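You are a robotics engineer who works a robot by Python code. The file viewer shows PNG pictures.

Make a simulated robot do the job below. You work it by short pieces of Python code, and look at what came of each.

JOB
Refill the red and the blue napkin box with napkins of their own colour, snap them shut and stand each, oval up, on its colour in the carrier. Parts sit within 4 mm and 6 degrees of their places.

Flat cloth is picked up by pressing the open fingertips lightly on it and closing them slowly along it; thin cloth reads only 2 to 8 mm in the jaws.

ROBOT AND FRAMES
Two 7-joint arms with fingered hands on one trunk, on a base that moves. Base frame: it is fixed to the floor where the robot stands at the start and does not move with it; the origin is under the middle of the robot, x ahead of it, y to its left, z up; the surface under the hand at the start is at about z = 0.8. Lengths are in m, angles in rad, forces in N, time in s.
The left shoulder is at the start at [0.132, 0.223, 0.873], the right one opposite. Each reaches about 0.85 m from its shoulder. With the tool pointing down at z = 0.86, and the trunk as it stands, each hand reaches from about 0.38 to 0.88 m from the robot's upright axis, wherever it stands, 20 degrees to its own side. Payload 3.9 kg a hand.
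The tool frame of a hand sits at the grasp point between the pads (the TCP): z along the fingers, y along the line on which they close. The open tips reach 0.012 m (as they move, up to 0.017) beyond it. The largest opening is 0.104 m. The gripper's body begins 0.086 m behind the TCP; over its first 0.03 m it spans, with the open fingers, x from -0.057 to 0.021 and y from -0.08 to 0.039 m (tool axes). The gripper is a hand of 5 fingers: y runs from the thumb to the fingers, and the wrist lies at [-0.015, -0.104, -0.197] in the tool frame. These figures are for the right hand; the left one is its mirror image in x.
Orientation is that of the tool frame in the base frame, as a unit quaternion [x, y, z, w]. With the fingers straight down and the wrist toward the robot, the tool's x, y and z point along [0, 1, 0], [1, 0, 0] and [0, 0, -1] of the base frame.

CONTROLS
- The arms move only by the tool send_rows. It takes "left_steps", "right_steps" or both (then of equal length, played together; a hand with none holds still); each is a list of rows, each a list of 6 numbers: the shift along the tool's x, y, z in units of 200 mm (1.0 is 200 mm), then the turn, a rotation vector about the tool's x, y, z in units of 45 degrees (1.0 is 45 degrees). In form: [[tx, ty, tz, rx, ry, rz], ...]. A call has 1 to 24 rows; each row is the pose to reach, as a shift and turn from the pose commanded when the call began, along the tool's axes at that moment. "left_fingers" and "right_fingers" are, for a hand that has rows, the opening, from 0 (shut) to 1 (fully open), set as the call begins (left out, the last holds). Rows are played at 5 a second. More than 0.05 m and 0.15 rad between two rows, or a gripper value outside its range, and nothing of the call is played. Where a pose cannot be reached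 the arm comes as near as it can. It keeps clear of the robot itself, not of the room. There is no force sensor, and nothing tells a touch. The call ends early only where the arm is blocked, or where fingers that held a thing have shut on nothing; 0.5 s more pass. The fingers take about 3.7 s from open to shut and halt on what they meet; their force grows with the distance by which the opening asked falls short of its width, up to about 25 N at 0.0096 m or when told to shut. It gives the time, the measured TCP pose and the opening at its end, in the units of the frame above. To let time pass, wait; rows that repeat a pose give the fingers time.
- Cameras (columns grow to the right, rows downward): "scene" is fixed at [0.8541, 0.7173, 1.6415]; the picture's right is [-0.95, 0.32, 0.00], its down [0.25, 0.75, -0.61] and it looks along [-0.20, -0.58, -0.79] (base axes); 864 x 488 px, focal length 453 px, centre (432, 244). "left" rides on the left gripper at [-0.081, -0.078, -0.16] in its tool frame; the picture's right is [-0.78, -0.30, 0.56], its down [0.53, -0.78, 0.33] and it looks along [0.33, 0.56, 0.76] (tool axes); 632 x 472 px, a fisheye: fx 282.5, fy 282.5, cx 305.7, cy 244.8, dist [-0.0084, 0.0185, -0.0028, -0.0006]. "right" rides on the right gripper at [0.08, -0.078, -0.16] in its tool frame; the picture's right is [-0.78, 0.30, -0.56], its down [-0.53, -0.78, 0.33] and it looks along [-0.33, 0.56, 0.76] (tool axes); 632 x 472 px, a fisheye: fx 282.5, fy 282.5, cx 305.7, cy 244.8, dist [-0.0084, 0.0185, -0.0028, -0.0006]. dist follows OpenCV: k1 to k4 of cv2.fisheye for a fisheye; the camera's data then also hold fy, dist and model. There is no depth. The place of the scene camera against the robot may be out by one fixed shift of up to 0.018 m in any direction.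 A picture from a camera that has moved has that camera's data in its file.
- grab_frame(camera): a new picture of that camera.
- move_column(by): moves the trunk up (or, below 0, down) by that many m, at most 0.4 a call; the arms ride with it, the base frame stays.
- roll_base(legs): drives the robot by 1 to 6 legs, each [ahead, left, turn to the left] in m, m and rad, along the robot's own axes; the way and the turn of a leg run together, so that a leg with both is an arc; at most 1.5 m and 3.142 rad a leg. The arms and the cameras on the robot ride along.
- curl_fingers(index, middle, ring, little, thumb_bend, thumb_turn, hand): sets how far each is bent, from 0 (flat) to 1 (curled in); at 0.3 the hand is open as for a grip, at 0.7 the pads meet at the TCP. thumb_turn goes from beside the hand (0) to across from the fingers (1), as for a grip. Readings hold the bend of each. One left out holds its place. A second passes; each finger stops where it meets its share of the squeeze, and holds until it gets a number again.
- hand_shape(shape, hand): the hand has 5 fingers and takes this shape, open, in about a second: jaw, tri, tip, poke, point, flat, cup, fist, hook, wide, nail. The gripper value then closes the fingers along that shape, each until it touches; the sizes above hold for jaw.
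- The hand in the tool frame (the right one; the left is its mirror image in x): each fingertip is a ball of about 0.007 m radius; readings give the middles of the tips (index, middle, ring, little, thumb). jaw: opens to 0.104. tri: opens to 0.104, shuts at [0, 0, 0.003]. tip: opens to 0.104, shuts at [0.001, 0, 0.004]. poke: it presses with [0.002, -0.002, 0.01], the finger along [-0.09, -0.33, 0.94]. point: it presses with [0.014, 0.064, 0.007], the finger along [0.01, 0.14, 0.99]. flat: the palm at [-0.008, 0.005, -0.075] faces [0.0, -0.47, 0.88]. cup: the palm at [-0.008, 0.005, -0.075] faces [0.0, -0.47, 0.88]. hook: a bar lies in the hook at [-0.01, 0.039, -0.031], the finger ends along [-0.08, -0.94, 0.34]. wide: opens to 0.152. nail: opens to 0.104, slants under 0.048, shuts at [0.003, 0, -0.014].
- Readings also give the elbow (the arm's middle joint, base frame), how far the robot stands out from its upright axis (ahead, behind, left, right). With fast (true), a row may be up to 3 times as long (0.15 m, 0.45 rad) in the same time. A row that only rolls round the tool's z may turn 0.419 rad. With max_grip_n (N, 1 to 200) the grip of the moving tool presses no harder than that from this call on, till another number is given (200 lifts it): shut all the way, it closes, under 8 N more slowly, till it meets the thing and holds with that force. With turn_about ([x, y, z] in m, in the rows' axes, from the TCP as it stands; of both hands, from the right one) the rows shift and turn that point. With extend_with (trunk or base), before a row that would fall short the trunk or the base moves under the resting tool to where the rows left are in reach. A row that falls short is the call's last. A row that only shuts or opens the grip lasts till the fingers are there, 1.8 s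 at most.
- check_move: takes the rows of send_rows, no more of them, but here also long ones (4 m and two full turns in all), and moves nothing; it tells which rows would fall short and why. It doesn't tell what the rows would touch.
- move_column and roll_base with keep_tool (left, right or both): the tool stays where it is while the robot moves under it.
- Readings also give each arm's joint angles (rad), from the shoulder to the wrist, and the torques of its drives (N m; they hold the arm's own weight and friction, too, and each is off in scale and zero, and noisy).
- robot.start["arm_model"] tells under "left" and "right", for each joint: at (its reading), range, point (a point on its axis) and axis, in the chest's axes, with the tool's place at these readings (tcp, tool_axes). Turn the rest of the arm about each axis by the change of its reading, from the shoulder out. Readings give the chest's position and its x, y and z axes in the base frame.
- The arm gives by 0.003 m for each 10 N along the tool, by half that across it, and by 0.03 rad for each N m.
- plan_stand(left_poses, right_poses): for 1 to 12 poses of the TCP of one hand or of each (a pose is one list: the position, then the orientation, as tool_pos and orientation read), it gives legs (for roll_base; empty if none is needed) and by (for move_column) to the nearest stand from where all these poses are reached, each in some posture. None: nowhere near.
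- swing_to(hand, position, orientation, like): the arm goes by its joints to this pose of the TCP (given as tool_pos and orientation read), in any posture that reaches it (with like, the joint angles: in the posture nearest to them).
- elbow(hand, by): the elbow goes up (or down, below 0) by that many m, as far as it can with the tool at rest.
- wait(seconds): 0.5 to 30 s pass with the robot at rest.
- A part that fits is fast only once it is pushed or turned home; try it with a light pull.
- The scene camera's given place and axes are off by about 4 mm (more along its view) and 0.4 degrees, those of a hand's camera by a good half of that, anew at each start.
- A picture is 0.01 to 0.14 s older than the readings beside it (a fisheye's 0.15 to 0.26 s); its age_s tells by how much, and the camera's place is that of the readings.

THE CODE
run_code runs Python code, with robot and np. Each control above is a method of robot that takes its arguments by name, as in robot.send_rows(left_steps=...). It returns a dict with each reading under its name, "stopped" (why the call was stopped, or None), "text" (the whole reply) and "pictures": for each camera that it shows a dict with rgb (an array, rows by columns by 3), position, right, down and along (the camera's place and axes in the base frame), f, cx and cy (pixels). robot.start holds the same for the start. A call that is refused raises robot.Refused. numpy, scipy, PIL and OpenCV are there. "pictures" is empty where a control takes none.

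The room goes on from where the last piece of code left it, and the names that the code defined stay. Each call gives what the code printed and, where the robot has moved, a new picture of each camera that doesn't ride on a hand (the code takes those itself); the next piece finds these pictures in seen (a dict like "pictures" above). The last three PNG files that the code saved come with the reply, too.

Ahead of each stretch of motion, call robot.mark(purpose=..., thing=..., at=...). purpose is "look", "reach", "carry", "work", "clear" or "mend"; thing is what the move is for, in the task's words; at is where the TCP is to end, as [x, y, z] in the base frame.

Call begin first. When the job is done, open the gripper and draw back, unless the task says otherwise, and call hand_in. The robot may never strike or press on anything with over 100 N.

Request:
begin()

```text
The code runs in /workdir/runs/start0.
clock: 0.0
left_tool_pos: [0.4394, 0.3132, 1.0385]
left_orientation: [0.707, 0.707, -0.001, 0.001]
left_width: 0.1038
left_shape: jaw
left_bend: [0.3, 0.3, 0.3, 0.3, 0.3, 0.97]
left_fingertips: [[-0.0058, 0.0578, 0.0028], [0.0114, 0.0588, 0.004], [0.0283, 0.0602, 0.0004], [0.0431, 0.0566, -0.0194], [0.0, -0.0595, 0.0014]]
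left_joint angles: [2.855, 1.072, -1.258, 1.778, 1.772, -2.014, 0.768]
left_joint torques: [7.42, -6.78, 3.17, -2.79, -0.49, 0.54, -0.01]
left_elbow: [0.2448, 0.5036, 1.0036]
right_tool_pos: [0.5672, -0.1681, 1.1193]
right_orientation: [0.707, 0.707, -0.002, 0.0]
right_width: 0.1038
right_shape: jaw
right_bend: [0.3, 0.3, 0.3, 0.3, 0.3, 0.97]
right_fingertips: [[0.0061, 0.0577, 0.0027], [-0.0099, 0.0594, 0.004], [-0.0281, 0.0596, 0.0], [-0.0432, 0.0569, -0.0191], [0.0001, -0.059, 0.002]]
right_joint angles: [2.747, 0.422, -1.147, 1.121, -1.712, 2.011, -2.459]
right_joint torques: [13.01, -1.95, 4.22, -1.3, -0.47, -0.57, -0.01]
right_elbow: [0.3595, -0.3412, 1.0851]
trunk travel left (down, up): [-0.033, 0.358]
robot x, y, heading: [-0.0005, 0.0006, -0.003]
stands out: [0.644, 0.46, 0.575, 0.419]
chest position: [0.0996, 0.0014, 0.8894]
chest axes: [[0.8985, -0.0004, -0.4389], [0.0, 1.0, -0.0009], [0.4389, 0.0008, 0.8985]]
at 0 s; pictures: scene
```

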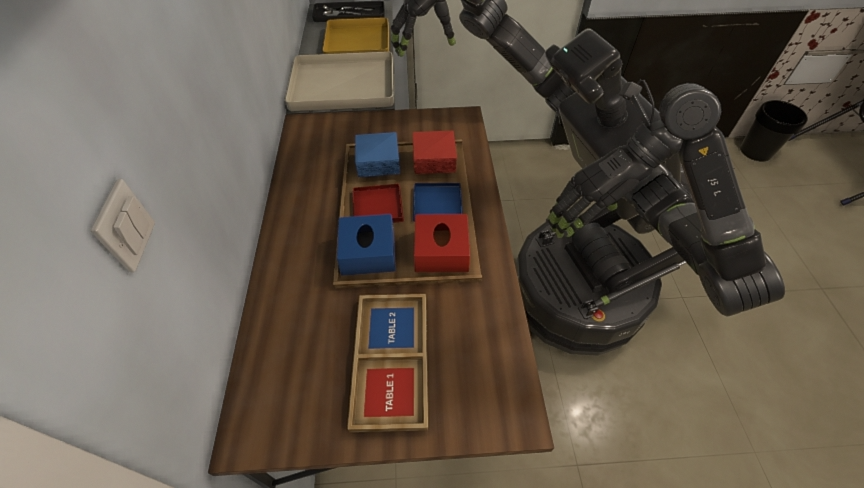

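```python
from PIL import Image
import cv2, json
print(robot.start.keys())
print(robot.start['text'])
p=robot.start['pictures']['scene']
print({k:v for k,v in p.items() if k!='rgb'})
print(robot.start['arm_model'])
def crop(p,box,s,name):
    im=Image.fromarray(p['rgb']).crop(box)
    im=im.resize((int(im.width*s),int(im.height*s)),Image.BICUBIC); im.save(name)
crop(p,(320,115,500,295),6,'a.png')
L=robot.grab_frame(camera='left');R=robot.grab_frame(camera='right')
print(L.keys())
pl=L['pictures']['left'];pr=R['pictures']['right']
print({k:v for k,v in pl.items() if k!='rgb'})
crop(pl,(0,0,632,472),2,'l.png');crop(pr,(0,0,632,472),2,'r.png')
```

```text
dict_keys(['stopped', 'text', 'clock', 'left_tool_pos', 'left_orientation', 'left_width', 'left_shape', 'left_bend', 'left_fingertips', 'left_joint angles', 'left_joint torques', 'left_elbow', 'right_tool_pos', 'right_orientation', 'right_width', 'right_shape', 'right_bend', 'right_fingertips', 'right_joint angles', 'right_joint torques', 'right_elbow', 'trunk travel left (down, up)', 'robot x, y, heading', 'stands out', 'chest position', 'chest axes', 'pictures', 'arm_model'])
clock: 0.0
left_tool_pos: [0.4394, 0.3132, 1.0385]
left_orientation: [0.707, 0.707, -0.001, 0.001]
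left_width: 0.1038
left_shape: jaw
left_bend: [0.3, 0.3, 0.3, 0.3, 0.3, 0.97]
left_fingertips: [[-0.0058, 0.0578, 0.0028], [0.0114, 0.0588, 0.004], [0.0283, 0.0602, 0.0004], [0.0431, 0.0566, -0.0194], [0.0, -0.0595, 0.0014]]
left_joint angles: [2.855, 1.072, -1.258, 1.778, 1.772, -2.014, 0.768]
left_joint torques: [7.42, -6.78, 3.17, -2.79, -0.49, 0.54, -0.01]
left_elbow: [0.2448, 0.5036, 1.0036]
right_tool_pos: [0.5672, -0.1681, 1.1193]
right_orientation: [0.707, 0.707, -0.002, 0.0]
right_width: 0.1038
right_shape: jaw
right_bend: [0.3, 0.3, 0.3, 0.3, 0.3, 0.97]
right_fingertips: [[0.0061, 0.0577, 0.0027], [-0.0099, 0.0594, 0.004], [-0.0281, 0.0596, 0.0], [-0.0432, 0.0569, -0.0191], [0.0001, -0.059, 0.002]]
right_joint angles: [2.747, 0.422, -1.147, 1.121, -1.712, 2.011, -2.459]
right_joint torques: [13.01, -1.95, 4.22, -1.3, -0.47, -0.57, -0.01]
right_elbow: [0.3595, -0.3412, 1.0851]
trunk travel left (down, up): [-0.033, 0.358]
robot x, y, heading: [-0.0005, 0.0006, -0.003]
stands out: [0.644, 0.46, 0.575, 0.419]
chest position: [0.0996, 0.0014, 0.8894]
chest axes: [[0.8985, -0.0004, -0.4389], [0.0, 1.0, -0.0009], [0.4389, 0.0008, 0.8985]]
{'position': array([0.8541, 0.7173, 1.6415]), 'right': array([-0.947 ,  0.3213,  0.    ]), 'down': array([ 0.2537,  0.7477, -0.6136]), 'along': array([-0.1972, -0.5811, -0.7896]), 'f': 453.0, 'cx': 432.0, 'cy': 244.0, 'age_s': 0.09}
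{'left': {'at': [2.85518, 1.07146, -1.25786, 1.77849, 1.77203, -2.01376, 0.76707], 'range': [[-1.15192, 2.96706], [-0.40143, 2.56563], [-2.56563, 2.56563], [0.03491, 2.51327], [-2.86234, 2.86234], [-2.00713, 2.00713], [-3.00197, 3.00197]], 'point': [[0.0369, 0.1528, -0.0002], [0.0369, 0.2223, -0.0001], [0.05, 0.3085, 0.0451], [0.0793, 0.5006, 0.1685], [0.0731, 0.4552, 0.256], [0.055, 0.3262, 0.4151], [0.1041, 0.3262, 0.3902]], 'axis': [[0.0004, -1.0, -0.0008], [-0.9602, -0.0006, 0.2794], [-0.1334, -0.8776, -0.4604], [0.9891, -0.147, -0.0064], [0.0882, 0.6275, -0.7736], [-0.3131, -0.7198, -0.6196], [-0.8922, -0.0007, 0.4517]], 'slides': [False, False, False, False, False, False, False], 'tcp': [0.2357, 0.3114, 0.284], 'tool_axes': [[-0.0006, 1.0, 0.0004], [0.8977, 0.0003, 0.4407], [0.4407, 0.0007, -0.8977]]}, 'right': {'at': [2.74785, 0.42237, -1.14686, 1.12068, -1.71182, 2.01132, -2.45969], 'range': [[-1.15192, 2.96706], [-0.40143, 2.56563], [-2.56563, 2.56563], [0.03491, 2.51327], [-2.86234, 2.86234], [-2.00713, 2.00713], [-3.00197, 3.00197]], 'point': [[0.037, -0.1543, -0.0004], [0.037, -0.2238, -0.0005], [0.0712, -0.2642, 0.0824], [0.1461, -0.3417, 0.2858], [0.1482, -0.3012, 0.3759], [0.1352, -0.1841, 0.5444], [0.1842, -0.1841, 0.5196]], 'axis': [[0.0004, -1.0, -0.0008], [0.9247, 0.0007, -0.3807], [0.3474, -0.4105, 0.8431], [-0.9069, -0.3758, 0.1907], [-0.0636, 0.5695, 0.8195], [-0.285, 0.7766, -0.5618], [0.8922, 0.0008, -0.4516]], 'slides': [False, False, False, False, False, False, False], 'tcp': [0.3159, -0.1689, 0.4134], 'tool_axes': [[-0.0005, 1.0, 0.0007], [0.8976, 0.0002, 0.4408], [0.4408, 0.0008, -0.8976]]}}
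dict_keys(['stopped', 'text', 'taken', 'pictures'])
{'position': array([0.3632, 0.2333, 1.1973]), 'right': array([-0.2975, -0.7771, -0.5546]), 'down': array([-0.7773,  0.5345, -0.332 ]), 'along': array([ 0.5543,  0.3323, -0.763 ]), 'f': 282.5, 'cx': 305.7, 'cy': 244.8, 'fy': 282.5, 'dist': array([-0.0084,  0.0185, -0.0028, -0.0006]), 'model': 'fisheye', 'age_s': 0.223}
at 0 s; pictures: a.png, l.png, r.png
```

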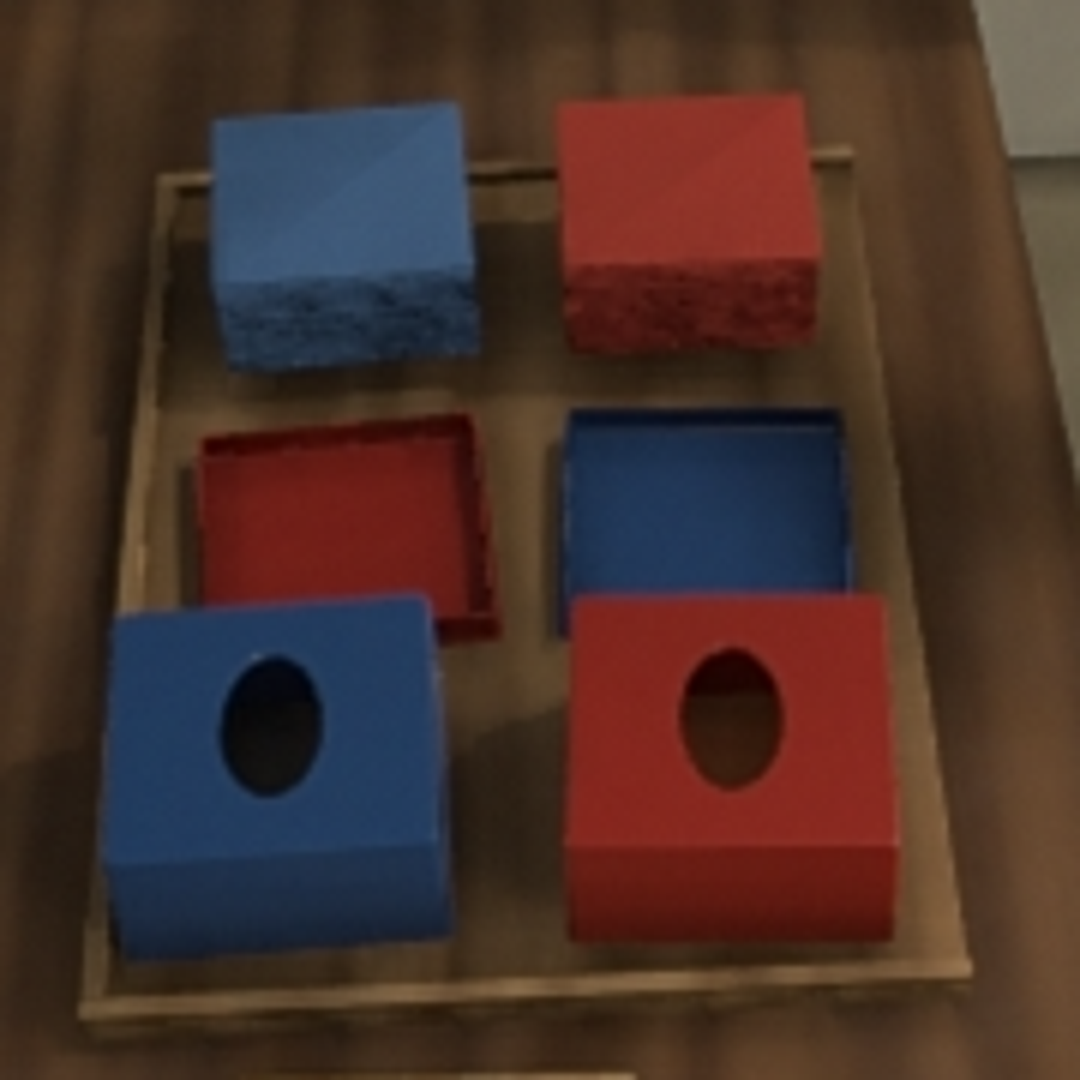

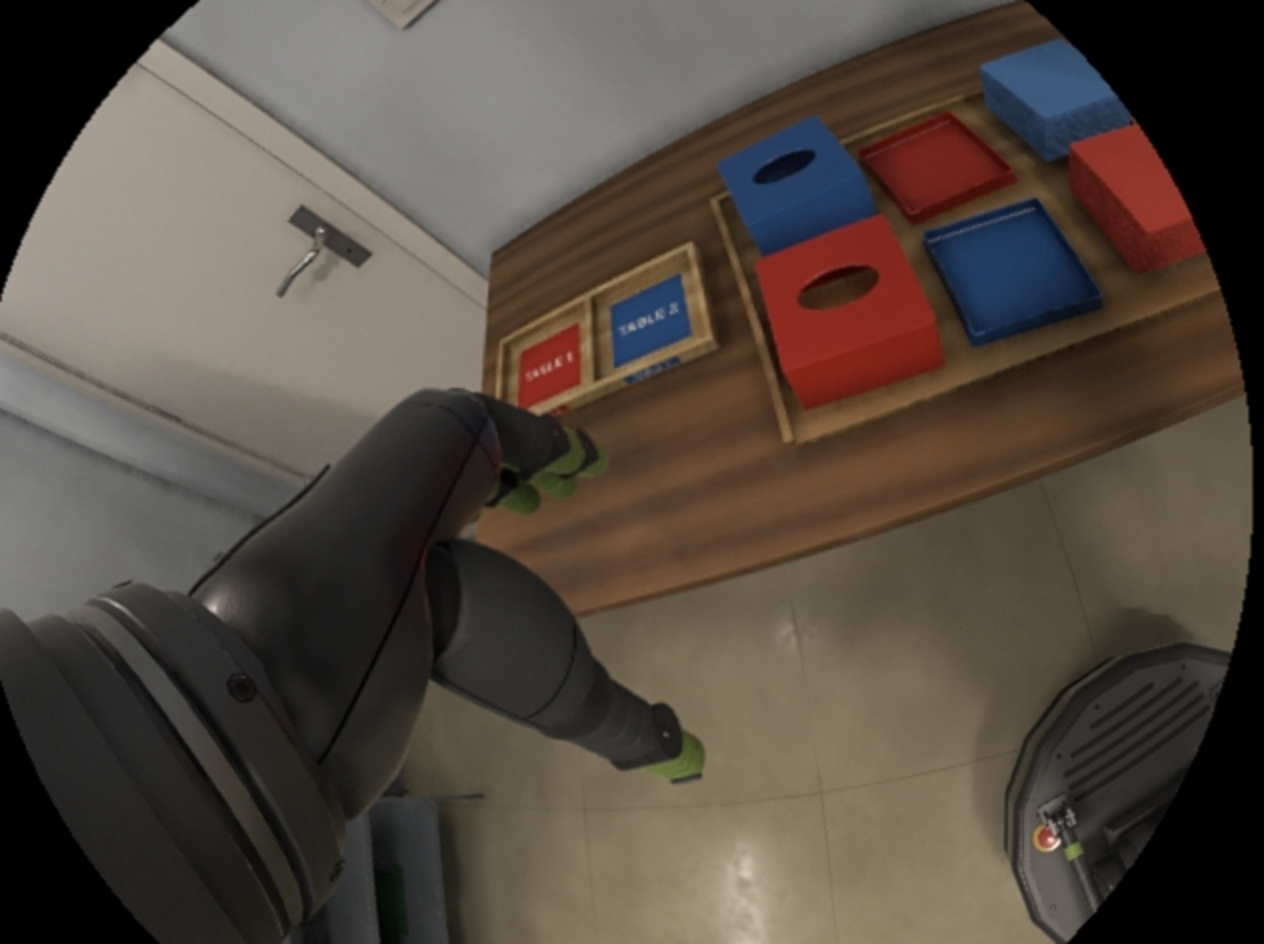

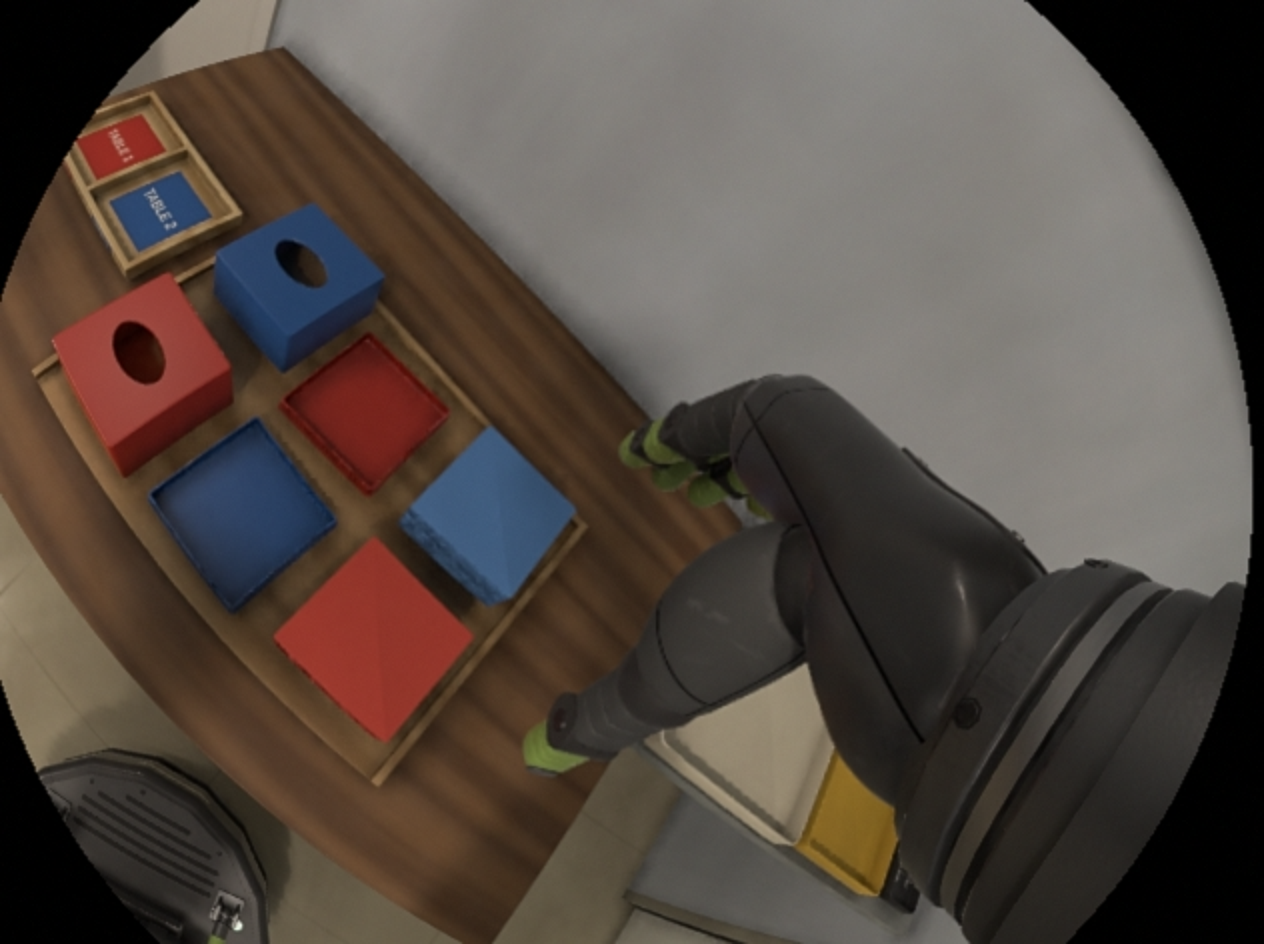

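```python
def avg(cam,n=8):
    fs=[robot.grab_frame(camera=cam)['pictures'][cam] for _ in range(n)]
    q=dict(fs[0]); a=np.array([f['rgb'] for f in fs],float)
    q['rgb']=np.clip(a.mean(0)+.5,0,255).astype(np.uint8); q['fl']=a.mean(0)
    print(cam,a.std(0).mean())
    return q
S0=avg('scene');L0=avg('left');R0=avg('right')
def crop(p,box,s,name,g=0.7):
    a=(255*(p['rgb']/255.)**g).astype(np.uint8)
    im=Image.fromarray(a).crop(box)
    im=im.resize((int(im.width*s),int(im.height*s)),Image.BICUBIC); im.save(name)
crop(S0,(320,115,500,295),6,'a.png')
crop(L0,(340,10,620,230),5,'l.png');crop(R0,(10,90,310,400),4,'r.png')
print(robot.grab_frame(camera='left')['text'])
```

```text
scene 0.6909448239151822
left 3.452317561605554
right 2.962046461010814
taken
at 0 s; pictures: a.png, l.png, r.png
```

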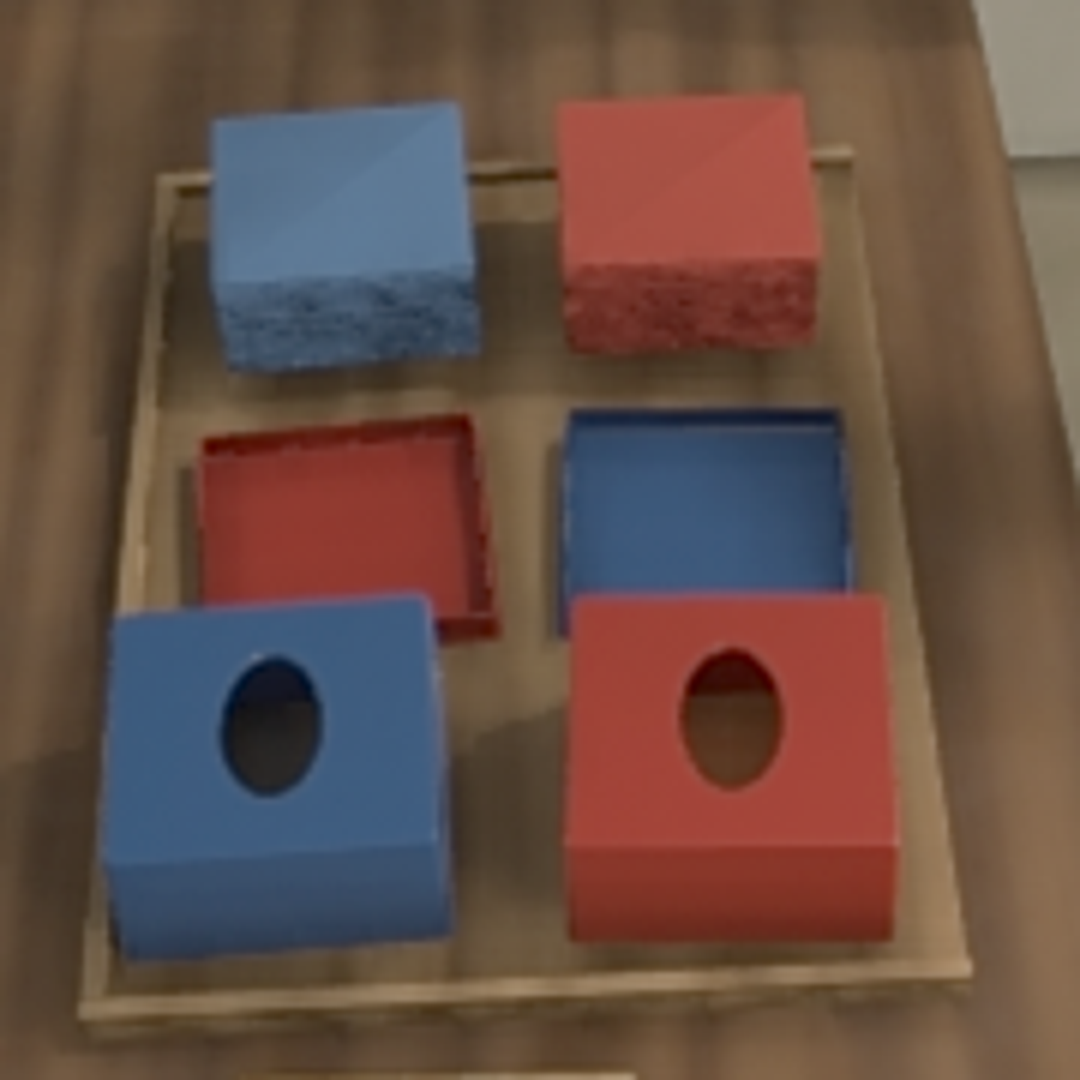

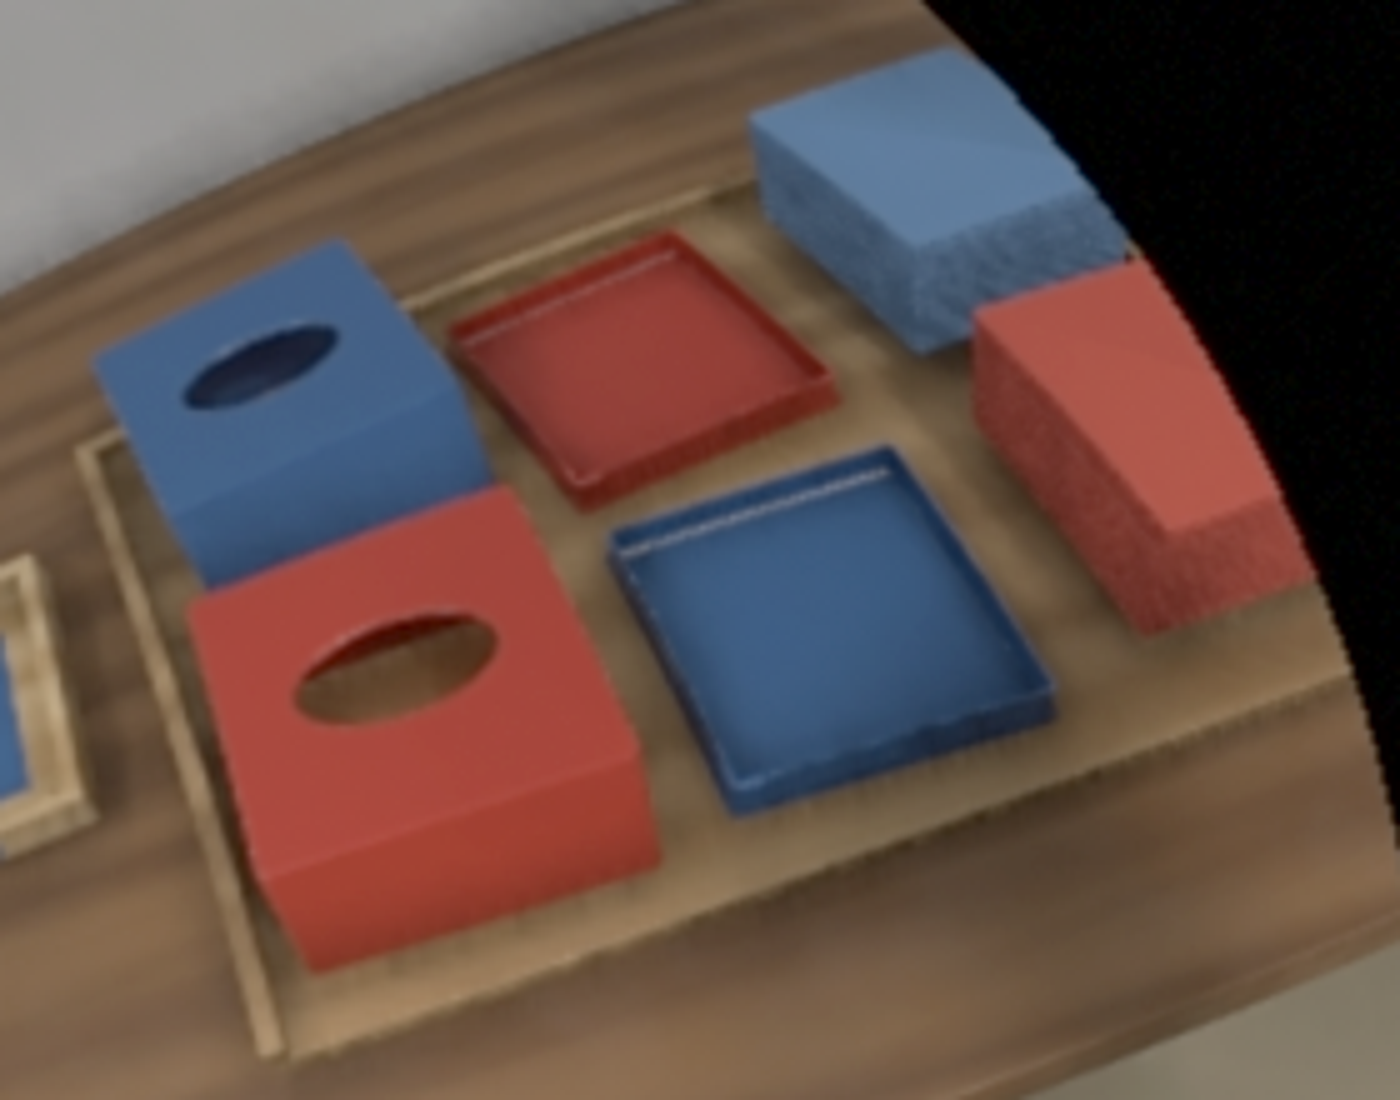

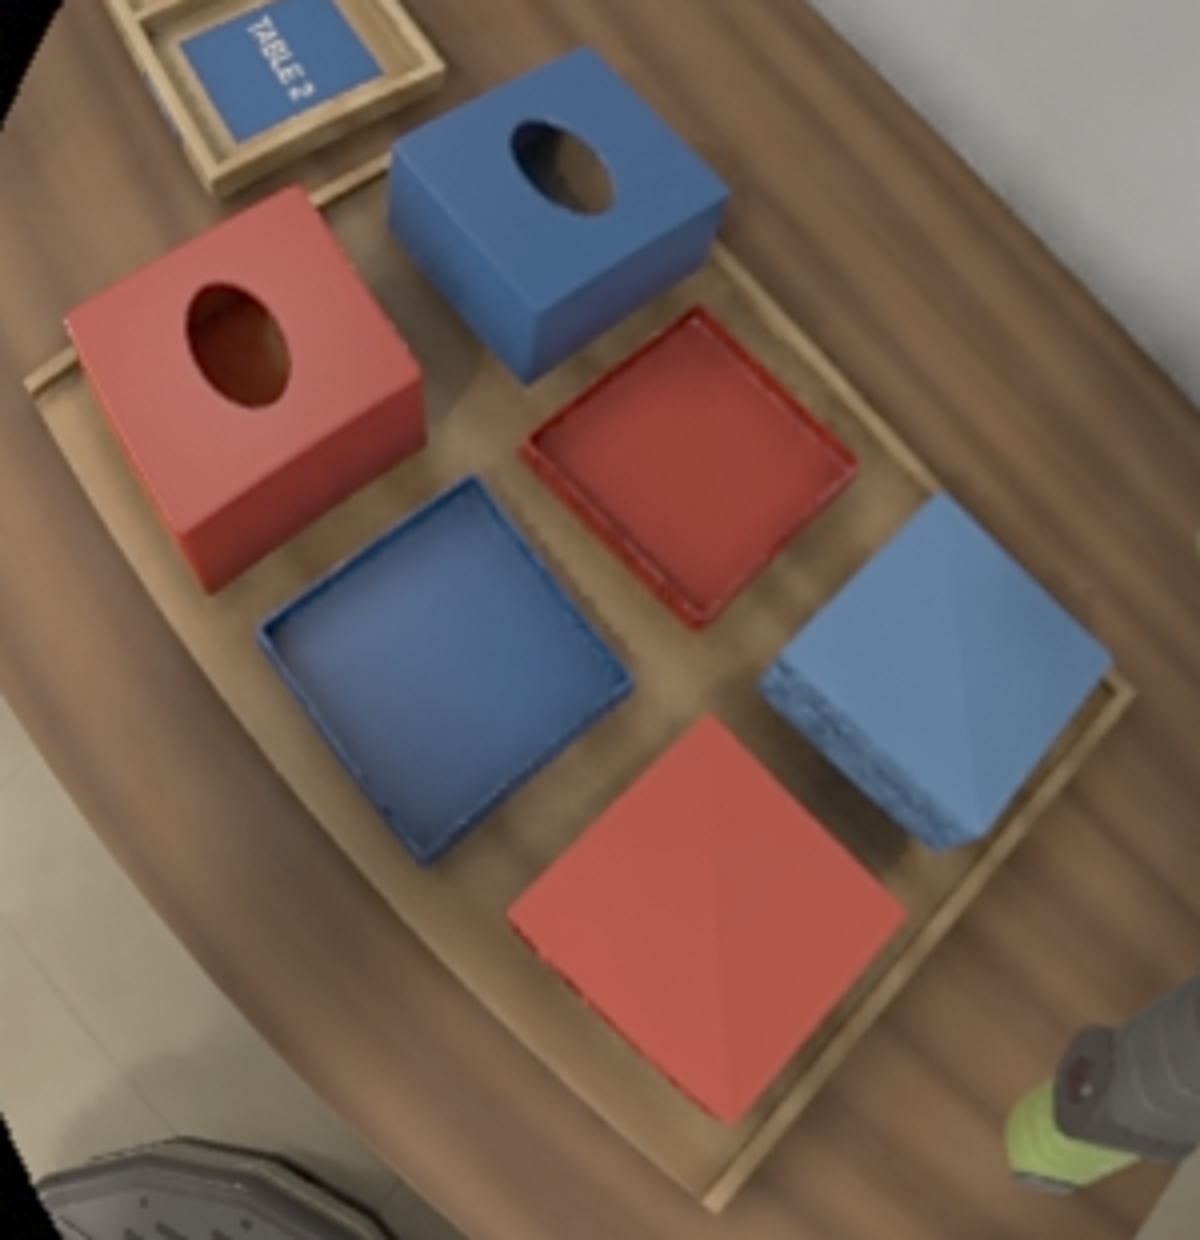

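```python
from scipy.optimize import least_squares
from scipy.spatial.transform import Rotation as Ro, Slerp
def camR(p):
    M=np.array([p['right'],p['down'],p['along']]).T
    u,s,vt=np.linalg.svd(M); return u@vt
def proj(p,X,c=None):
    X=np.atleast_2d(X); Rm=camR(p); o=np.array(p['position'])
    if c is not None:
        o=o+Rm@c[:3]; Rm=Rm@Ro.from_rotvec(c[3:6]).as_matrix()
    q=(X-o)@Rm
    if p.get('model')=='fisheye':
        r=np.hypot(q[:,0],q[:,1]); th=np.arctan2(r,q[:,2]); k=p['dist']
        td=th*(1+k[0]*th**2+k[1]*th**4+k[2]*th**6+k[3]*th**8)
        return np.c_[p['cx']+.5+p['f']*td*q[:,0]/r,p['cy']+.5+p['f']*td*q[:,1]/r]
    return np.c_[p['cx']+p['f']*q[:,0]/q[:,2],p['cy']+p['f']*q[:,1]/q[:,2]]
def ray(p,uv,c=None):
    Rm=camR(p); o=np.array(p['position'])
    if c is not None:
        o=o+Rm@c[:3]; Rm=Rm@Ro.from_rotvec(c[3:6]).as_matrix()
    if p.get('model')=='fisheye':
        x=(uv[0]-.5-p['cx'])/p['f'];y=(uv[1]-.5-p['cy'])/p['f'];td=np.hypot(x,y);th=td;k=p['dist']
        for _ in range(20): th=td/(1+k[0]*th**2+k[1]*th**4+k[2]*th**6+k[3]*th**8)
        d=np.array([np.sin(th)*x/td,np.sin(th)*y/td,np.cos(th)])
    else:
        d=np.array([(uv[0]-p['cx'])/p['f'],(uv[1]-p['cy'])/p['f'],1]);d/=np.linalg.norm(d)
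    return o,Rm@d
def onz(p,uv,z,c=None):
    o,d=ray(p,uv,c);return o+d*(z-o[2])/d[2]
OB={
'rc':{'S':dict(FR=(573,597),NR=(884,596),NL=(898,845),FL=(566,846),bNL=(892,940),bFL=(571,940)),
 'L':dict(FL=(189,600),FR=(505,483),NR=(640,750),NL=(268,877),bNL=(315,973),bNR=(660,862)),
 'R':dict(FL=(299,184),NL=(65,321),NR=(182,537),FR=(422,372),bNR=(210,596),bFR=(427,443))},
'bc':{'S':dict(FR=(114,617),NR=(428,594),NL=(440,842),FL=(103,864),bNL=(452,936),bFL=(124,960)),
 'L':dict(FL=(94,360),FR=(338,238),NR=(455,385),NL=(180,515)),
 'R':dict(FL=(587,46),NL=(393,146),NR=(538,311),FR=(730,192),bNR=(526,386),bNL=(389,225))},
'rn':{'S':dict(FR=(557,102),NR=(802,94),NL=(820,256),FL=(564,264),bNL=(815,345),bFL=(570,353)),
 'L':dict(FL=(974,307),NL=(1170,537),bNL=(1150,635),bFL=(974,410)),
 'R':dict(FL=(709,713),NL=(507,914),NR=(731,1125),FR=(907,912))},
'bn':{'S':dict(FR=(212,120),NR=(459,102),NL=(474,264),FL=(216,284),bNL=(480,353),bFL=(230,373)),
 'L':dict(FL=(750,118),NL=(915,248),FR=(945,46),bNL=(922,355),bFL=(765,215)),
 'R':dict(FL=(939,490),NL=(783,655),NR=(982,836),FR=(1113,661),bNL=(758,686),bNR=(938,853))},
'rb':{'S':dict(FR=(200,439),NR=(472,413),NL=(498,617)),
 'L':dict(FL=(449,329),FR=(673,230),NR=(833,376),NL=(578,489),bNL=(586,512),bNR=(838,402)),
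 'R':dict(FL=(698,306),FR=(859,463),NR=(706,622),NL=(527,443),bNL=(518,455),bNR=(698,632))},
'bb':{'S':dict(FR=(568,409),NR=(842,408)),
 'L':dict(FL=(609,532),FR=(891,445),NR=(1053,686),NL=(733,790),bNL=(738,818),bNR=(1056,716)),
 'R':dict(FL=(473,476),FR=(634,682),NR=(425,865),NL=(257,632))}}
CR={'S':(320,115,6),'L':(340,10,5),'R':(10,90,4)};P0={'S':S0,'L':L0,'R':R0}
names=list(OB)
def corner(x,y,a,dx,dy,z0,h,k):
    z=z0 if k[0]=='b' else z0+h
    sx=1 if k[-2]=='F' else -1; sy=1 if k[-1]=='L' else -1
    return np.array([x+np.cos(a)*sx*dx/2-np.sin(a)*sy*dy/2,y+np.sin(a)*sx*dx/2+np.cos(a)*sy*dy/2,z])
def unpack(v):
    cams={'S':v[0:6],'L':v[6:12],'R':v[12:18]}; z0=v[18]
    dims={'c':v[19:22],'n':v[22:25],'b':v[25:28]}
    pos={n:v[28+3*i:31+3*i] for i,n in enumerate(names)}
    return cams,z0,dims,pos
def res(v):
    cams,z0,dims,pos=unpack(v);r=[]
    for n in names:
        d=dims[n[1]]
        for c,ob in OB[n].items():
            for k,uv in ob.items():
                X=corner(*pos[n],d[0],d[1],z0,d[2],k)
                r+=list((proj(P0[c],X,cams[c])[0]-(np.array(CR[c][:2])+np.array(uv)/CR[c][2]))/0.4)
    r+=list(cams['S'][:3]/.01)+list(cams['S'][3:]/.006)
    for c in 'LR': r+=list(cams[c][:3]/.002)+list(cams[c][3:]/.004)
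    return np.array(r)
v0=np.r_[np.zeros(18),.8,.11,.11,.07,.1,.1,.06,.1,.1,.015,np.tile([.6,0,-.3],6)]
so=least_squares(res,v0,x_scale=.01);cams,z0,dims,pos=unpack(so.x)
np.set_printoptions(precision=4,suppress=True,linewidth=160)
print(np.sqrt((so.fun**2).mean()),cams,z0,dims)
for n in names:print(n,pos[n][:2],np.degrees(pos[n][2]))
print(np.sqrt(np.diag(np.linalg.inv(so.jac.T@so.jac))))
crop(S0,(330,270,450,445),6,'a.png');crop(L0,(230,105,380,225),8,'l.png');crop(R0,(20,35,140,150),8,'r.png')
```

```text
1.7849843041949056 {'S': array([ 0.0068, -0.0026,  0.0005, -0.0224, -0.0091, -0.0007]), 'L': array([-0.0007,  0.0002, -0.0011,  0.0002, -0.0161,  0.0089]), 'R': array([-0.0002, -0.0001,  0.0015, -0.0024, -0.0119,  0.0069])} 0.8112725572860879 {'c': array([0.1165, 0.1147, 0.0563]), 'n': array([0.1075, 0.1059, 0.0521]), 'b': array([0.1155, 0.1144, 0.0081])}
rc [0.6422 0.1528] -18.65770272324836
bc [0.8005 0.1023] -13.464038134444761
rn [ 0.5637 -0.1316] -15.986430185760135
bn [ 0.7074 -0.1715] -12.642081859950752
rb [ 0.7451 -0.0267] -11.636407423344888
bb [0.6025 0.0135] -18.79981572748143
[0.0037 0.0039 0.0059 0.0026 0.0029 0.0025 0.0016 0.0018 0.0015 0.0022 0.0023 0.0022 0.0018 0.0016 0.0016 0.0025 0.0026 0.0023 0.0035 0.0009 0.0009 0.0006
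 0.0009 0.0009 0.0006 0.0009 0.0009 0.0004 0.0022 0.0017 0.0034 0.0032 0.0018 0.0038 0.0019 0.0023 0.0039 0.0027 0.0026 0.0039 0.0029 0.002  0.0038 0.0021
 0.0018 0.0037]
at 0 s; pictures: a.png, l.png, r.png
```

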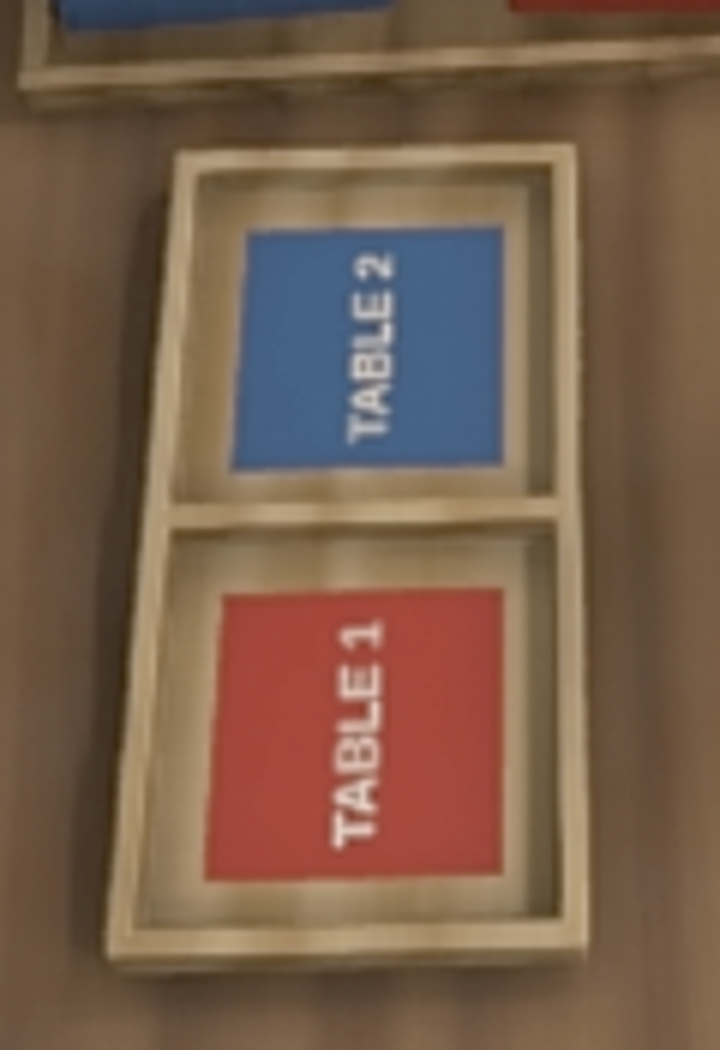

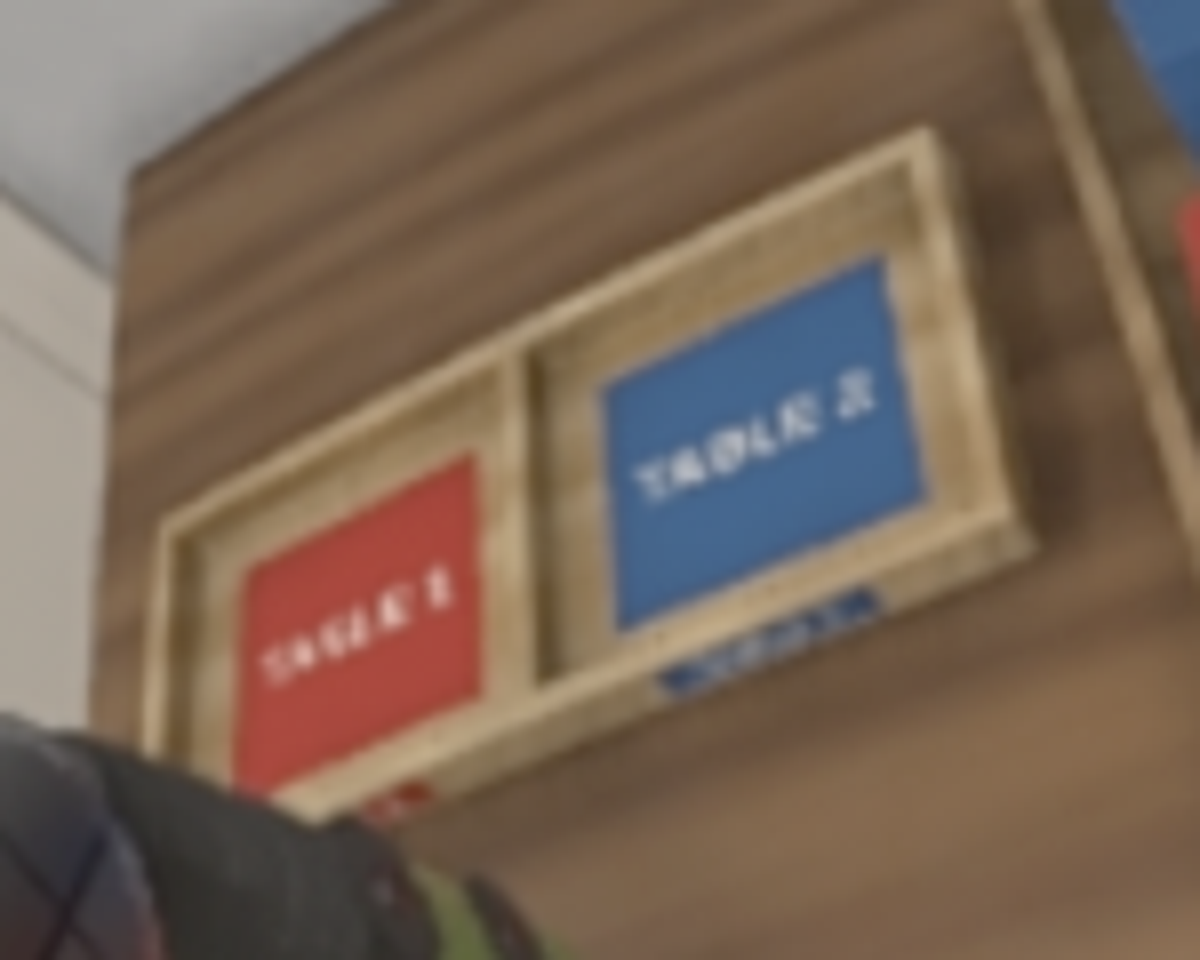

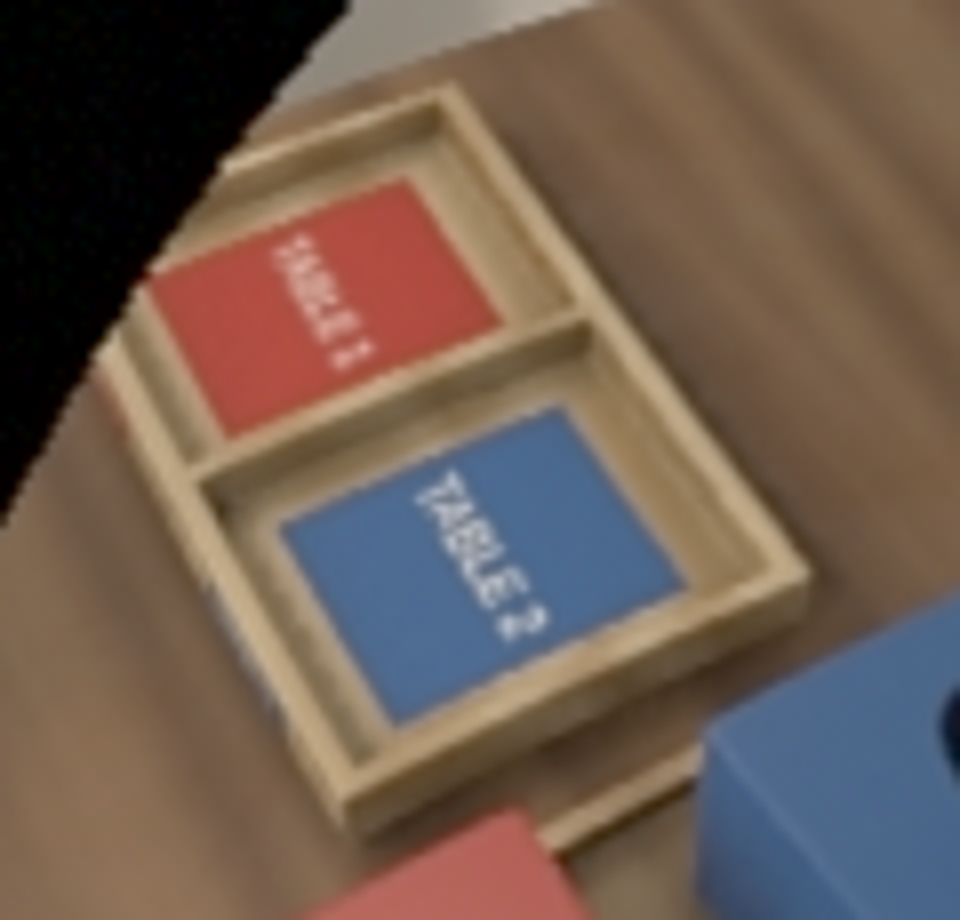

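```python
FP={ # free points
'bFR':dict(S=(248,231),L=(885,255),R=(690,583)),
'bNR':dict(S=(503,227),L=(926,498),R=(395,729)),
'bNL':dict(S=(504,464),L=(615,636),R=(277,524)),
'bFL':dict(S=(230,472),L=(602,387),R=(561,404)),
'rFR':dict(S=(223,595),L=(476,451),R=(506,322)),
'rNR':dict(S=(504,588),L=(483,695)),
'rNL':dict(S=(504,874),R=(144,277)),
'rFL':dict(S=(203,883),L=(243,571),R=(408,175)),
'oFR':dict(S=(175,150),L=(931,123),R=(811,571)),
'oNR':dict(S=(576,143),L=(1014,508),R=(344,805)),
'oFL':dict(S=(106,958),L=(157,518),R=(452,82)),
}
CR2={'S':(330,270,6),'L':(230,105,8),'R':(20,35,8)}
fn=list(FP)
def res2(v,pr=False):
    cams,z0,dims,pos=unpack(v);r=[]
    zz={'c':z0,'n':v[46],'b':v[47]}
    for n in names:
        d=dims[n[1]]
        for c,ob in OB[n].items():
            for k,uv in ob.items():
                e=v[48] if (n[1]=='b' and k[0]=='b') else 0
                X=corner(*pos[n],d[0]+e,d[1]+e,zz[n[1]],d[2],k)
                rr=(proj(P0[c],X,cams[c])[0]-(np.array(CR[c][:2])+np.array(uv)/CR[c][2]))
                if pr and np.abs(rr).max()>.7: print(n,c,k,rr)
                r+=list(rr/.4)
    for i,k in enumerate(fn):
        for c,uv in FP[k].items():
            rr=(proj(P0[c],v[49+3*i:52+3*i],cams[c])[0]-(np.array(CR2[c][:2])+np.array(uv)/CR2[c][2]))
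            if pr and np.abs(rr).max()>.7: print(k,c,rr)
            r+=list(rr/.4)
    r+=list(cams['S'][:3]/.01)+list(cams['S'][3:]/.006)
    for c in 'LR': r+=list(cams[c][:3]/.002)+list(cams[c][3:]/.004)
    return np.array(r)
v0=np.r_[so.x,.8,.8,0,np.tile([.75,.4,.8],len(fn))]
so2=least_squares(res2,v0,x_scale=.01);cams,z0,dims,pos=unpack(so2.x)
res2(so2.x,True)
print(np.sqrt((so2.fun**2).mean()),cams,z0,dims,so2.x[46:49])
for n in names:print(n,pos[n][:2],np.degrees(pos[n][2]))
for i,k in enumerate(fn):print(k,so2.x[49+3*i:52+3*i])
```

```text
rc L NL [-0.8303  0.2296]
rc L bNL [ 1.1196 -0.388 ]
bc S bFL [ 0.9408 -0.1393]
bc L NL [-1.6915  0.3323]
rn L FL [-0.1402  0.7767]
rn L NL [-0.087  -1.5528]
rn L bNL [-0.8131  0.1456]
rn L bFL [-0.3159  1.4103]
bn R FR [-0.1549 -0.9138]
bn R bNL [-0.6508  0.7335]
rb L FL [-0.7222  0.3756]
rb R FR [0.7128 0.0314]
rb R NL [-0.9377 -0.267 ]
bb L FL [0.0707 0.7688]
bb L NR [0.7224 0.6756]
bb L NL [ 1.0026 -0.1948]
bb R NR [ 0.0065 -1.2802]
0.928169042276914 {'S': array([-0.0014,  0.0122,  0.0037, -0.0019, -0.0013, -0.0001]), 'L': array([-0.0007, -0.0004, -0.0011,  0.0017, -0.0019, -0.0016]), 'R': array([-0.0004,  0.0005,  0.0007, -0.0025, -0.0038,  0.0016])} 0.8112347306835935 {'c': array([0.116 , 0.114 , 0.0582]), 'n': array([0.1063, 0.1053, 0.0472]), 'b': array([0.1134, 0.1136, 0.0127])} [0.8258 0.8117 0.0016]
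rc [0.6411 0.1474] -18.33255590473346
bc [0.7989 0.0976] -13.308944027689432
rn [ 0.5617 -0.1333] -15.648413821830792
bn [ 0.7036 -0.1726] -12.267063441535159
rb [ 0.7436 -0.0314] -11.366984005902186
bb [0.6014 0.0079] -18.47062758530809
bFR [0.8276 0.242  0.8117]
bNR [0.7439 0.2683 0.8115]
bNL [0.7699 0.3527 0.8122]
bFL [0.8546 0.3262 0.811 ]
rFR [0.8665 0.3666 0.8121]
rNR [0.7822 0.3925 0.8122]
rNL [0.8088 0.4763 0.8124]
rFL [0.8932 0.4504 0.8119]
oFR [0.8436 0.211  0.825 ]
oNR [0.7125 0.2515 0.8243]
oFL [0.9235 0.4663 0.8257]
at 0 s; pictures: none, as the robot has not moved
```

```python
def Rdown(a,tilt=0):
    a=np.radians(a)
    return Ro.from_matrix(np.array([[-np.sin(a),np.cos(a),0],[np.cos(a),np.sin(a),0],[0,0,-1]]).T)*Ro.from_rotvec([np.radians(tilt),0,0])
def P7(x,y,z,a): return [x,y,z]+list(Rdown(a).as_quat())
lp=[P7(.641,.147,.84,-18),P7(.799,.098,.84,-13),P7(.799,.098,.93,-13),P7(.744,-.031,.84,-11),P7(.744,-.031,.93,-11),P7(.601,.008,.84,-18),P7(.601,.008,.93,-18),P7(.799,.297,.84,-17),P7(.838,.421,.84,-17),P7(.838,.421,.92,-17)]
rp=[P7(.562,-.133,.84,-16),P7(.562,-.133,.93,-16),P7(.704,-.173,.84,-12),P7(.744,-.031,.83,-11),P7(.744,-.031,.92,-11),P7(.601,.008,.83,-18),P7(.601,.008,.92,-18)]
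print(robot.plan_stand(left_poses=lp,right_poses=rp))
print(robot.plan_stand(right_poses=rp))
print(robot.plan_stand(left_poses=lp))
cmd={h:(np.array(robot.start[h+'_tool_pos']),Ro.from_quat(robot.start[h+'_orientation'])) for h in('left','right')}
def row(h,p,Rr):
    p0,R0_=cmd[h]
    return list(R0_.inv().apply(np.array(p)-p0)/.2)+list((R0_.inv()*Rr).as_rotvec()/(np.pi/4))
for h,ps in(('left',lp),('right',rp)):
    for q in ps:
        print(h,q[:3],robot.check_move(**{h+'_steps':[row(h,q[:3],Ro.from_quat(q[3:]))]})['text'])
for uv in[(480,106),(553,448),(209,472),(287,114)]:print(onz(S0,uv,.8,cams['S']))
for uv in[(482,278),(462,140),(333,284),(346,144)]:print(onz(S0,uv,.815,cams['S']))
for uv in[(520,265),(590,335),(660,280)]:print(onz(S0,uv,.25,cams['S']))
```

```text
{'stopped': None, 'text': 'legs: [[0.15, 0.075, 0.0], [0.0, 0.0, -0.262]]\nby: 0.1', 'legs': [[0.15, 0.075, 0.0], [0.0, 0.0, -0.262]], 'by': 0.1, 'pictures': {}}
{'stopped': None, 'text': 'legs: [[0.075, 0.075, 0.0]]\nby: 0.0', 'legs': [[0.075, 0.075, 0.0]], 'by': 0.0, 'pictures': {}}
{'stopped': None, 'text': 'legs: [[0.225, 0.075, 0.0]]\nby: 0.1', 'legs': [[0.225, 0.075, 0.0]], 'by': 0.1, 'pictures': {}}
left [0.641, 0.147, 0.84] every row is in reach
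left fingertips at the last pose, as now bent (base frame): [[0.693, 0.123, 0.837], [0.699, 0.139, 0.836], [0.705, 0.155, 0.841], [0.707, 0.17, 0.86], [0.584, 0.165, 0.839]]
left [0.799, 0.098, 0.84] every row is in reach
left fingertips at the last pose, as now bent (base frame): [[0.853, 0.079, 0.837], [0.858, 0.095, 0.836], [0.862, 0.112, 0.84], [0.863, 0.127, 0.859], [0.74, 0.111, 0.838]]
left [0.799, 0.098, 0.93] every row is in reach
left fingertips at the last pose, as now bent (base frame): [[0.853, 0.079, 0.927], [0.858, 0.095, 0.926], [0.862, 0.111, 0.93], [0.863, 0.127, 0.949], [0.74, 0.111, 0.928]]
left [0.744, -0.031, 0.84] every row is in reach
left fingertips at the last pose, as now bent (base frame): [[0.799, -0.048, 0.837], [0.803, -0.032, 0.836], [0.807, -0.015, 0.84], [0.807, 0.0, 0.859], [0.685, -0.02, 0.838]]
left [0.744, -0.031, 0.93] every row is in reach
left fingertips at the last pose, as now bent (base frame): [[0.799, -0.048, 0.927], [0.803, -0.032, 0.926], [0.807, -0.015, 0.93], [0.807, 0.0, 0.949], [0.685, -0.02, 0.928]]
left [0.601, 0.008, 0.84] every row is in reach
left fingertips at the last pose, as now bent (base frame): [[0.653, -0.016, 0.837], [0.659, 0.0, 0.836], [0.665, 0.016, 0.84], [0.667, 0.031, 0.859], [0.544, 0.026, 0.838]]
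left [0.601, 0.008, 0.93] every row is in reach
left fingertips at the last pose, as now bent (base frame): [[0.653, -0.016, 0.927], [0.659, 0.0, 0.926], [0.665, 0.016, 0.93], [0.667, 0.031, 0.949], [0.544, 0.026, 0.928]]
left [0.799, 0.297, 0.84] every row is in reach
left fingertips at the last pose, as now bent (base frame): [[0.851, 0.274, 0.838], [0.857, 0.29, 0.837], [0.863, 0.306, 0.841], [0.865, 0.321, 0.86], [0.741, 0.314, 0.839]]
left [0.838, 0.421, 0.84] left hand would fall short: row 1 (row 1: the arm is stretched; short by 0.055 m and 0.035 rad; no clear posture reaches the last pose from here; it does with the base 0.1 m ahead and 0.0 to the left; it does with the tool turned by [0.244, -0.454, 0.0] rad about the base axes; with extend_with the robot looks for a place from which the rows are in reach)
left fingertips at the last pose, as now bent (base frame): [[0.89, 0.398, 0.838], [0.896, 0.414, 0.837], [0.902, 0.43, 0.841], [0.904, 0.445, 0.86], [0.78, 0.438, 0.839]]
left [0.838, 0.421, 0.92] left hand would fall short: row 1 (row 1: the arm is stretched; short by 0.082 m and 0.052 rad; no clear posture reaches the last pose from here; it does with the base 0.2 m ahead and 0.0 to the left; with extend_with the robot looks for a place from which the rows are in reach)
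left fingertips at the last pose, as now bent (base frame): [[0.89, 0.398, 0.918], [0.896, 0.414, 0.917], [0.902, 0.43, 0.921], [0.904, 0.445, 0.94], [0.78, 0.438, 0.919]]
right [0.562, -0.133, 0.84] every row is in reach
right fingertips at the last pose, as now bent (base frame): [[0.62, -0.142, 0.839], [0.616, -0.159, 0.838], [0.612, -0.175, 0.841], [0.606, -0.189, 0.86], [0.506, -0.116, 0.839]]
right [0.562, -0.133, 0.93] every row is in reach
right fingertips at the last pose, as now bent (base frame): [[0.62, -0.143, 0.929], [0.616, -0.159, 0.928], [0.611, -0.175, 0.931], [0.605, -0.189, 0.95], [0.506, -0.116, 0.929]]
right [0.704, -0.173, 0.84] every row is in reach
right fingertips at the last pose, as now bent (base frame): [[0.763, -0.178, 0.839], [0.76, -0.195, 0.838], [0.757, -0.212, 0.842], [0.751, -0.226, 0.861], [0.647, -0.16, 0.84]]
right [0.744, -0.031, 0.83] every row is in reach
right fingertips at the last pose, as now bent (base frame): [[0.803, -0.035, 0.829], [0.8, -0.052, 0.828], [0.797, -0.069, 0.832], [0.792, -0.083, 0.851], [0.687, -0.019, 0.83]]
right [0.744, -0.031, 0.92] every row is in reach
right fingertips at the last pose, as now bent (base frame): [[0.803, -0.035, 0.919], [0.8, -0.052, 0.918], [0.797, -0.069, 0.922], [0.792, -0.083, 0.941], [0.687, -0.019, 0.92]]
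right [0.601, 0.008, 0.83] every row is in reach
right fingertips at the last pose, as now bent (base frame): [[0.659, -0.003, 0.829], [0.654, -0.02, 0.828], [0.649, -0.036, 0.832], [0.642, -0.05, 0.851], [0.545, 0.027, 0.83]]
right [0.601, 0.008, 0.92] every row is in reach
right fingertips at the last pose, as now bent (base frame): [[0.658, -0.003, 0.919], [0.654, -0.02, 0.918], [0.649, -0.036, 0.922], [0.642, -0.05, 0.941], [0.545, 0.027, 0.92]]
[ 0.3446 -0.3408  0.8   ]
[0.5975 0.6013 0.8   ]
[1.1594 0.4507 0.8   ]
[ 0.9048 -0.4895  0.8   ]
[0.5838 0.2474 0.815 ]
[ 0.4606 -0.1932  0.815 ]
[0.8906 0.1596 0.815 ]
[ 0.7685 -0.28    0.815 ]
[ 0.2379 -0.0905  0.25  ]
[0.1403 0.2436 0.25  ]
[-0.2144  0.1331  0.25  ]
at 0 s; pictures: scene
```

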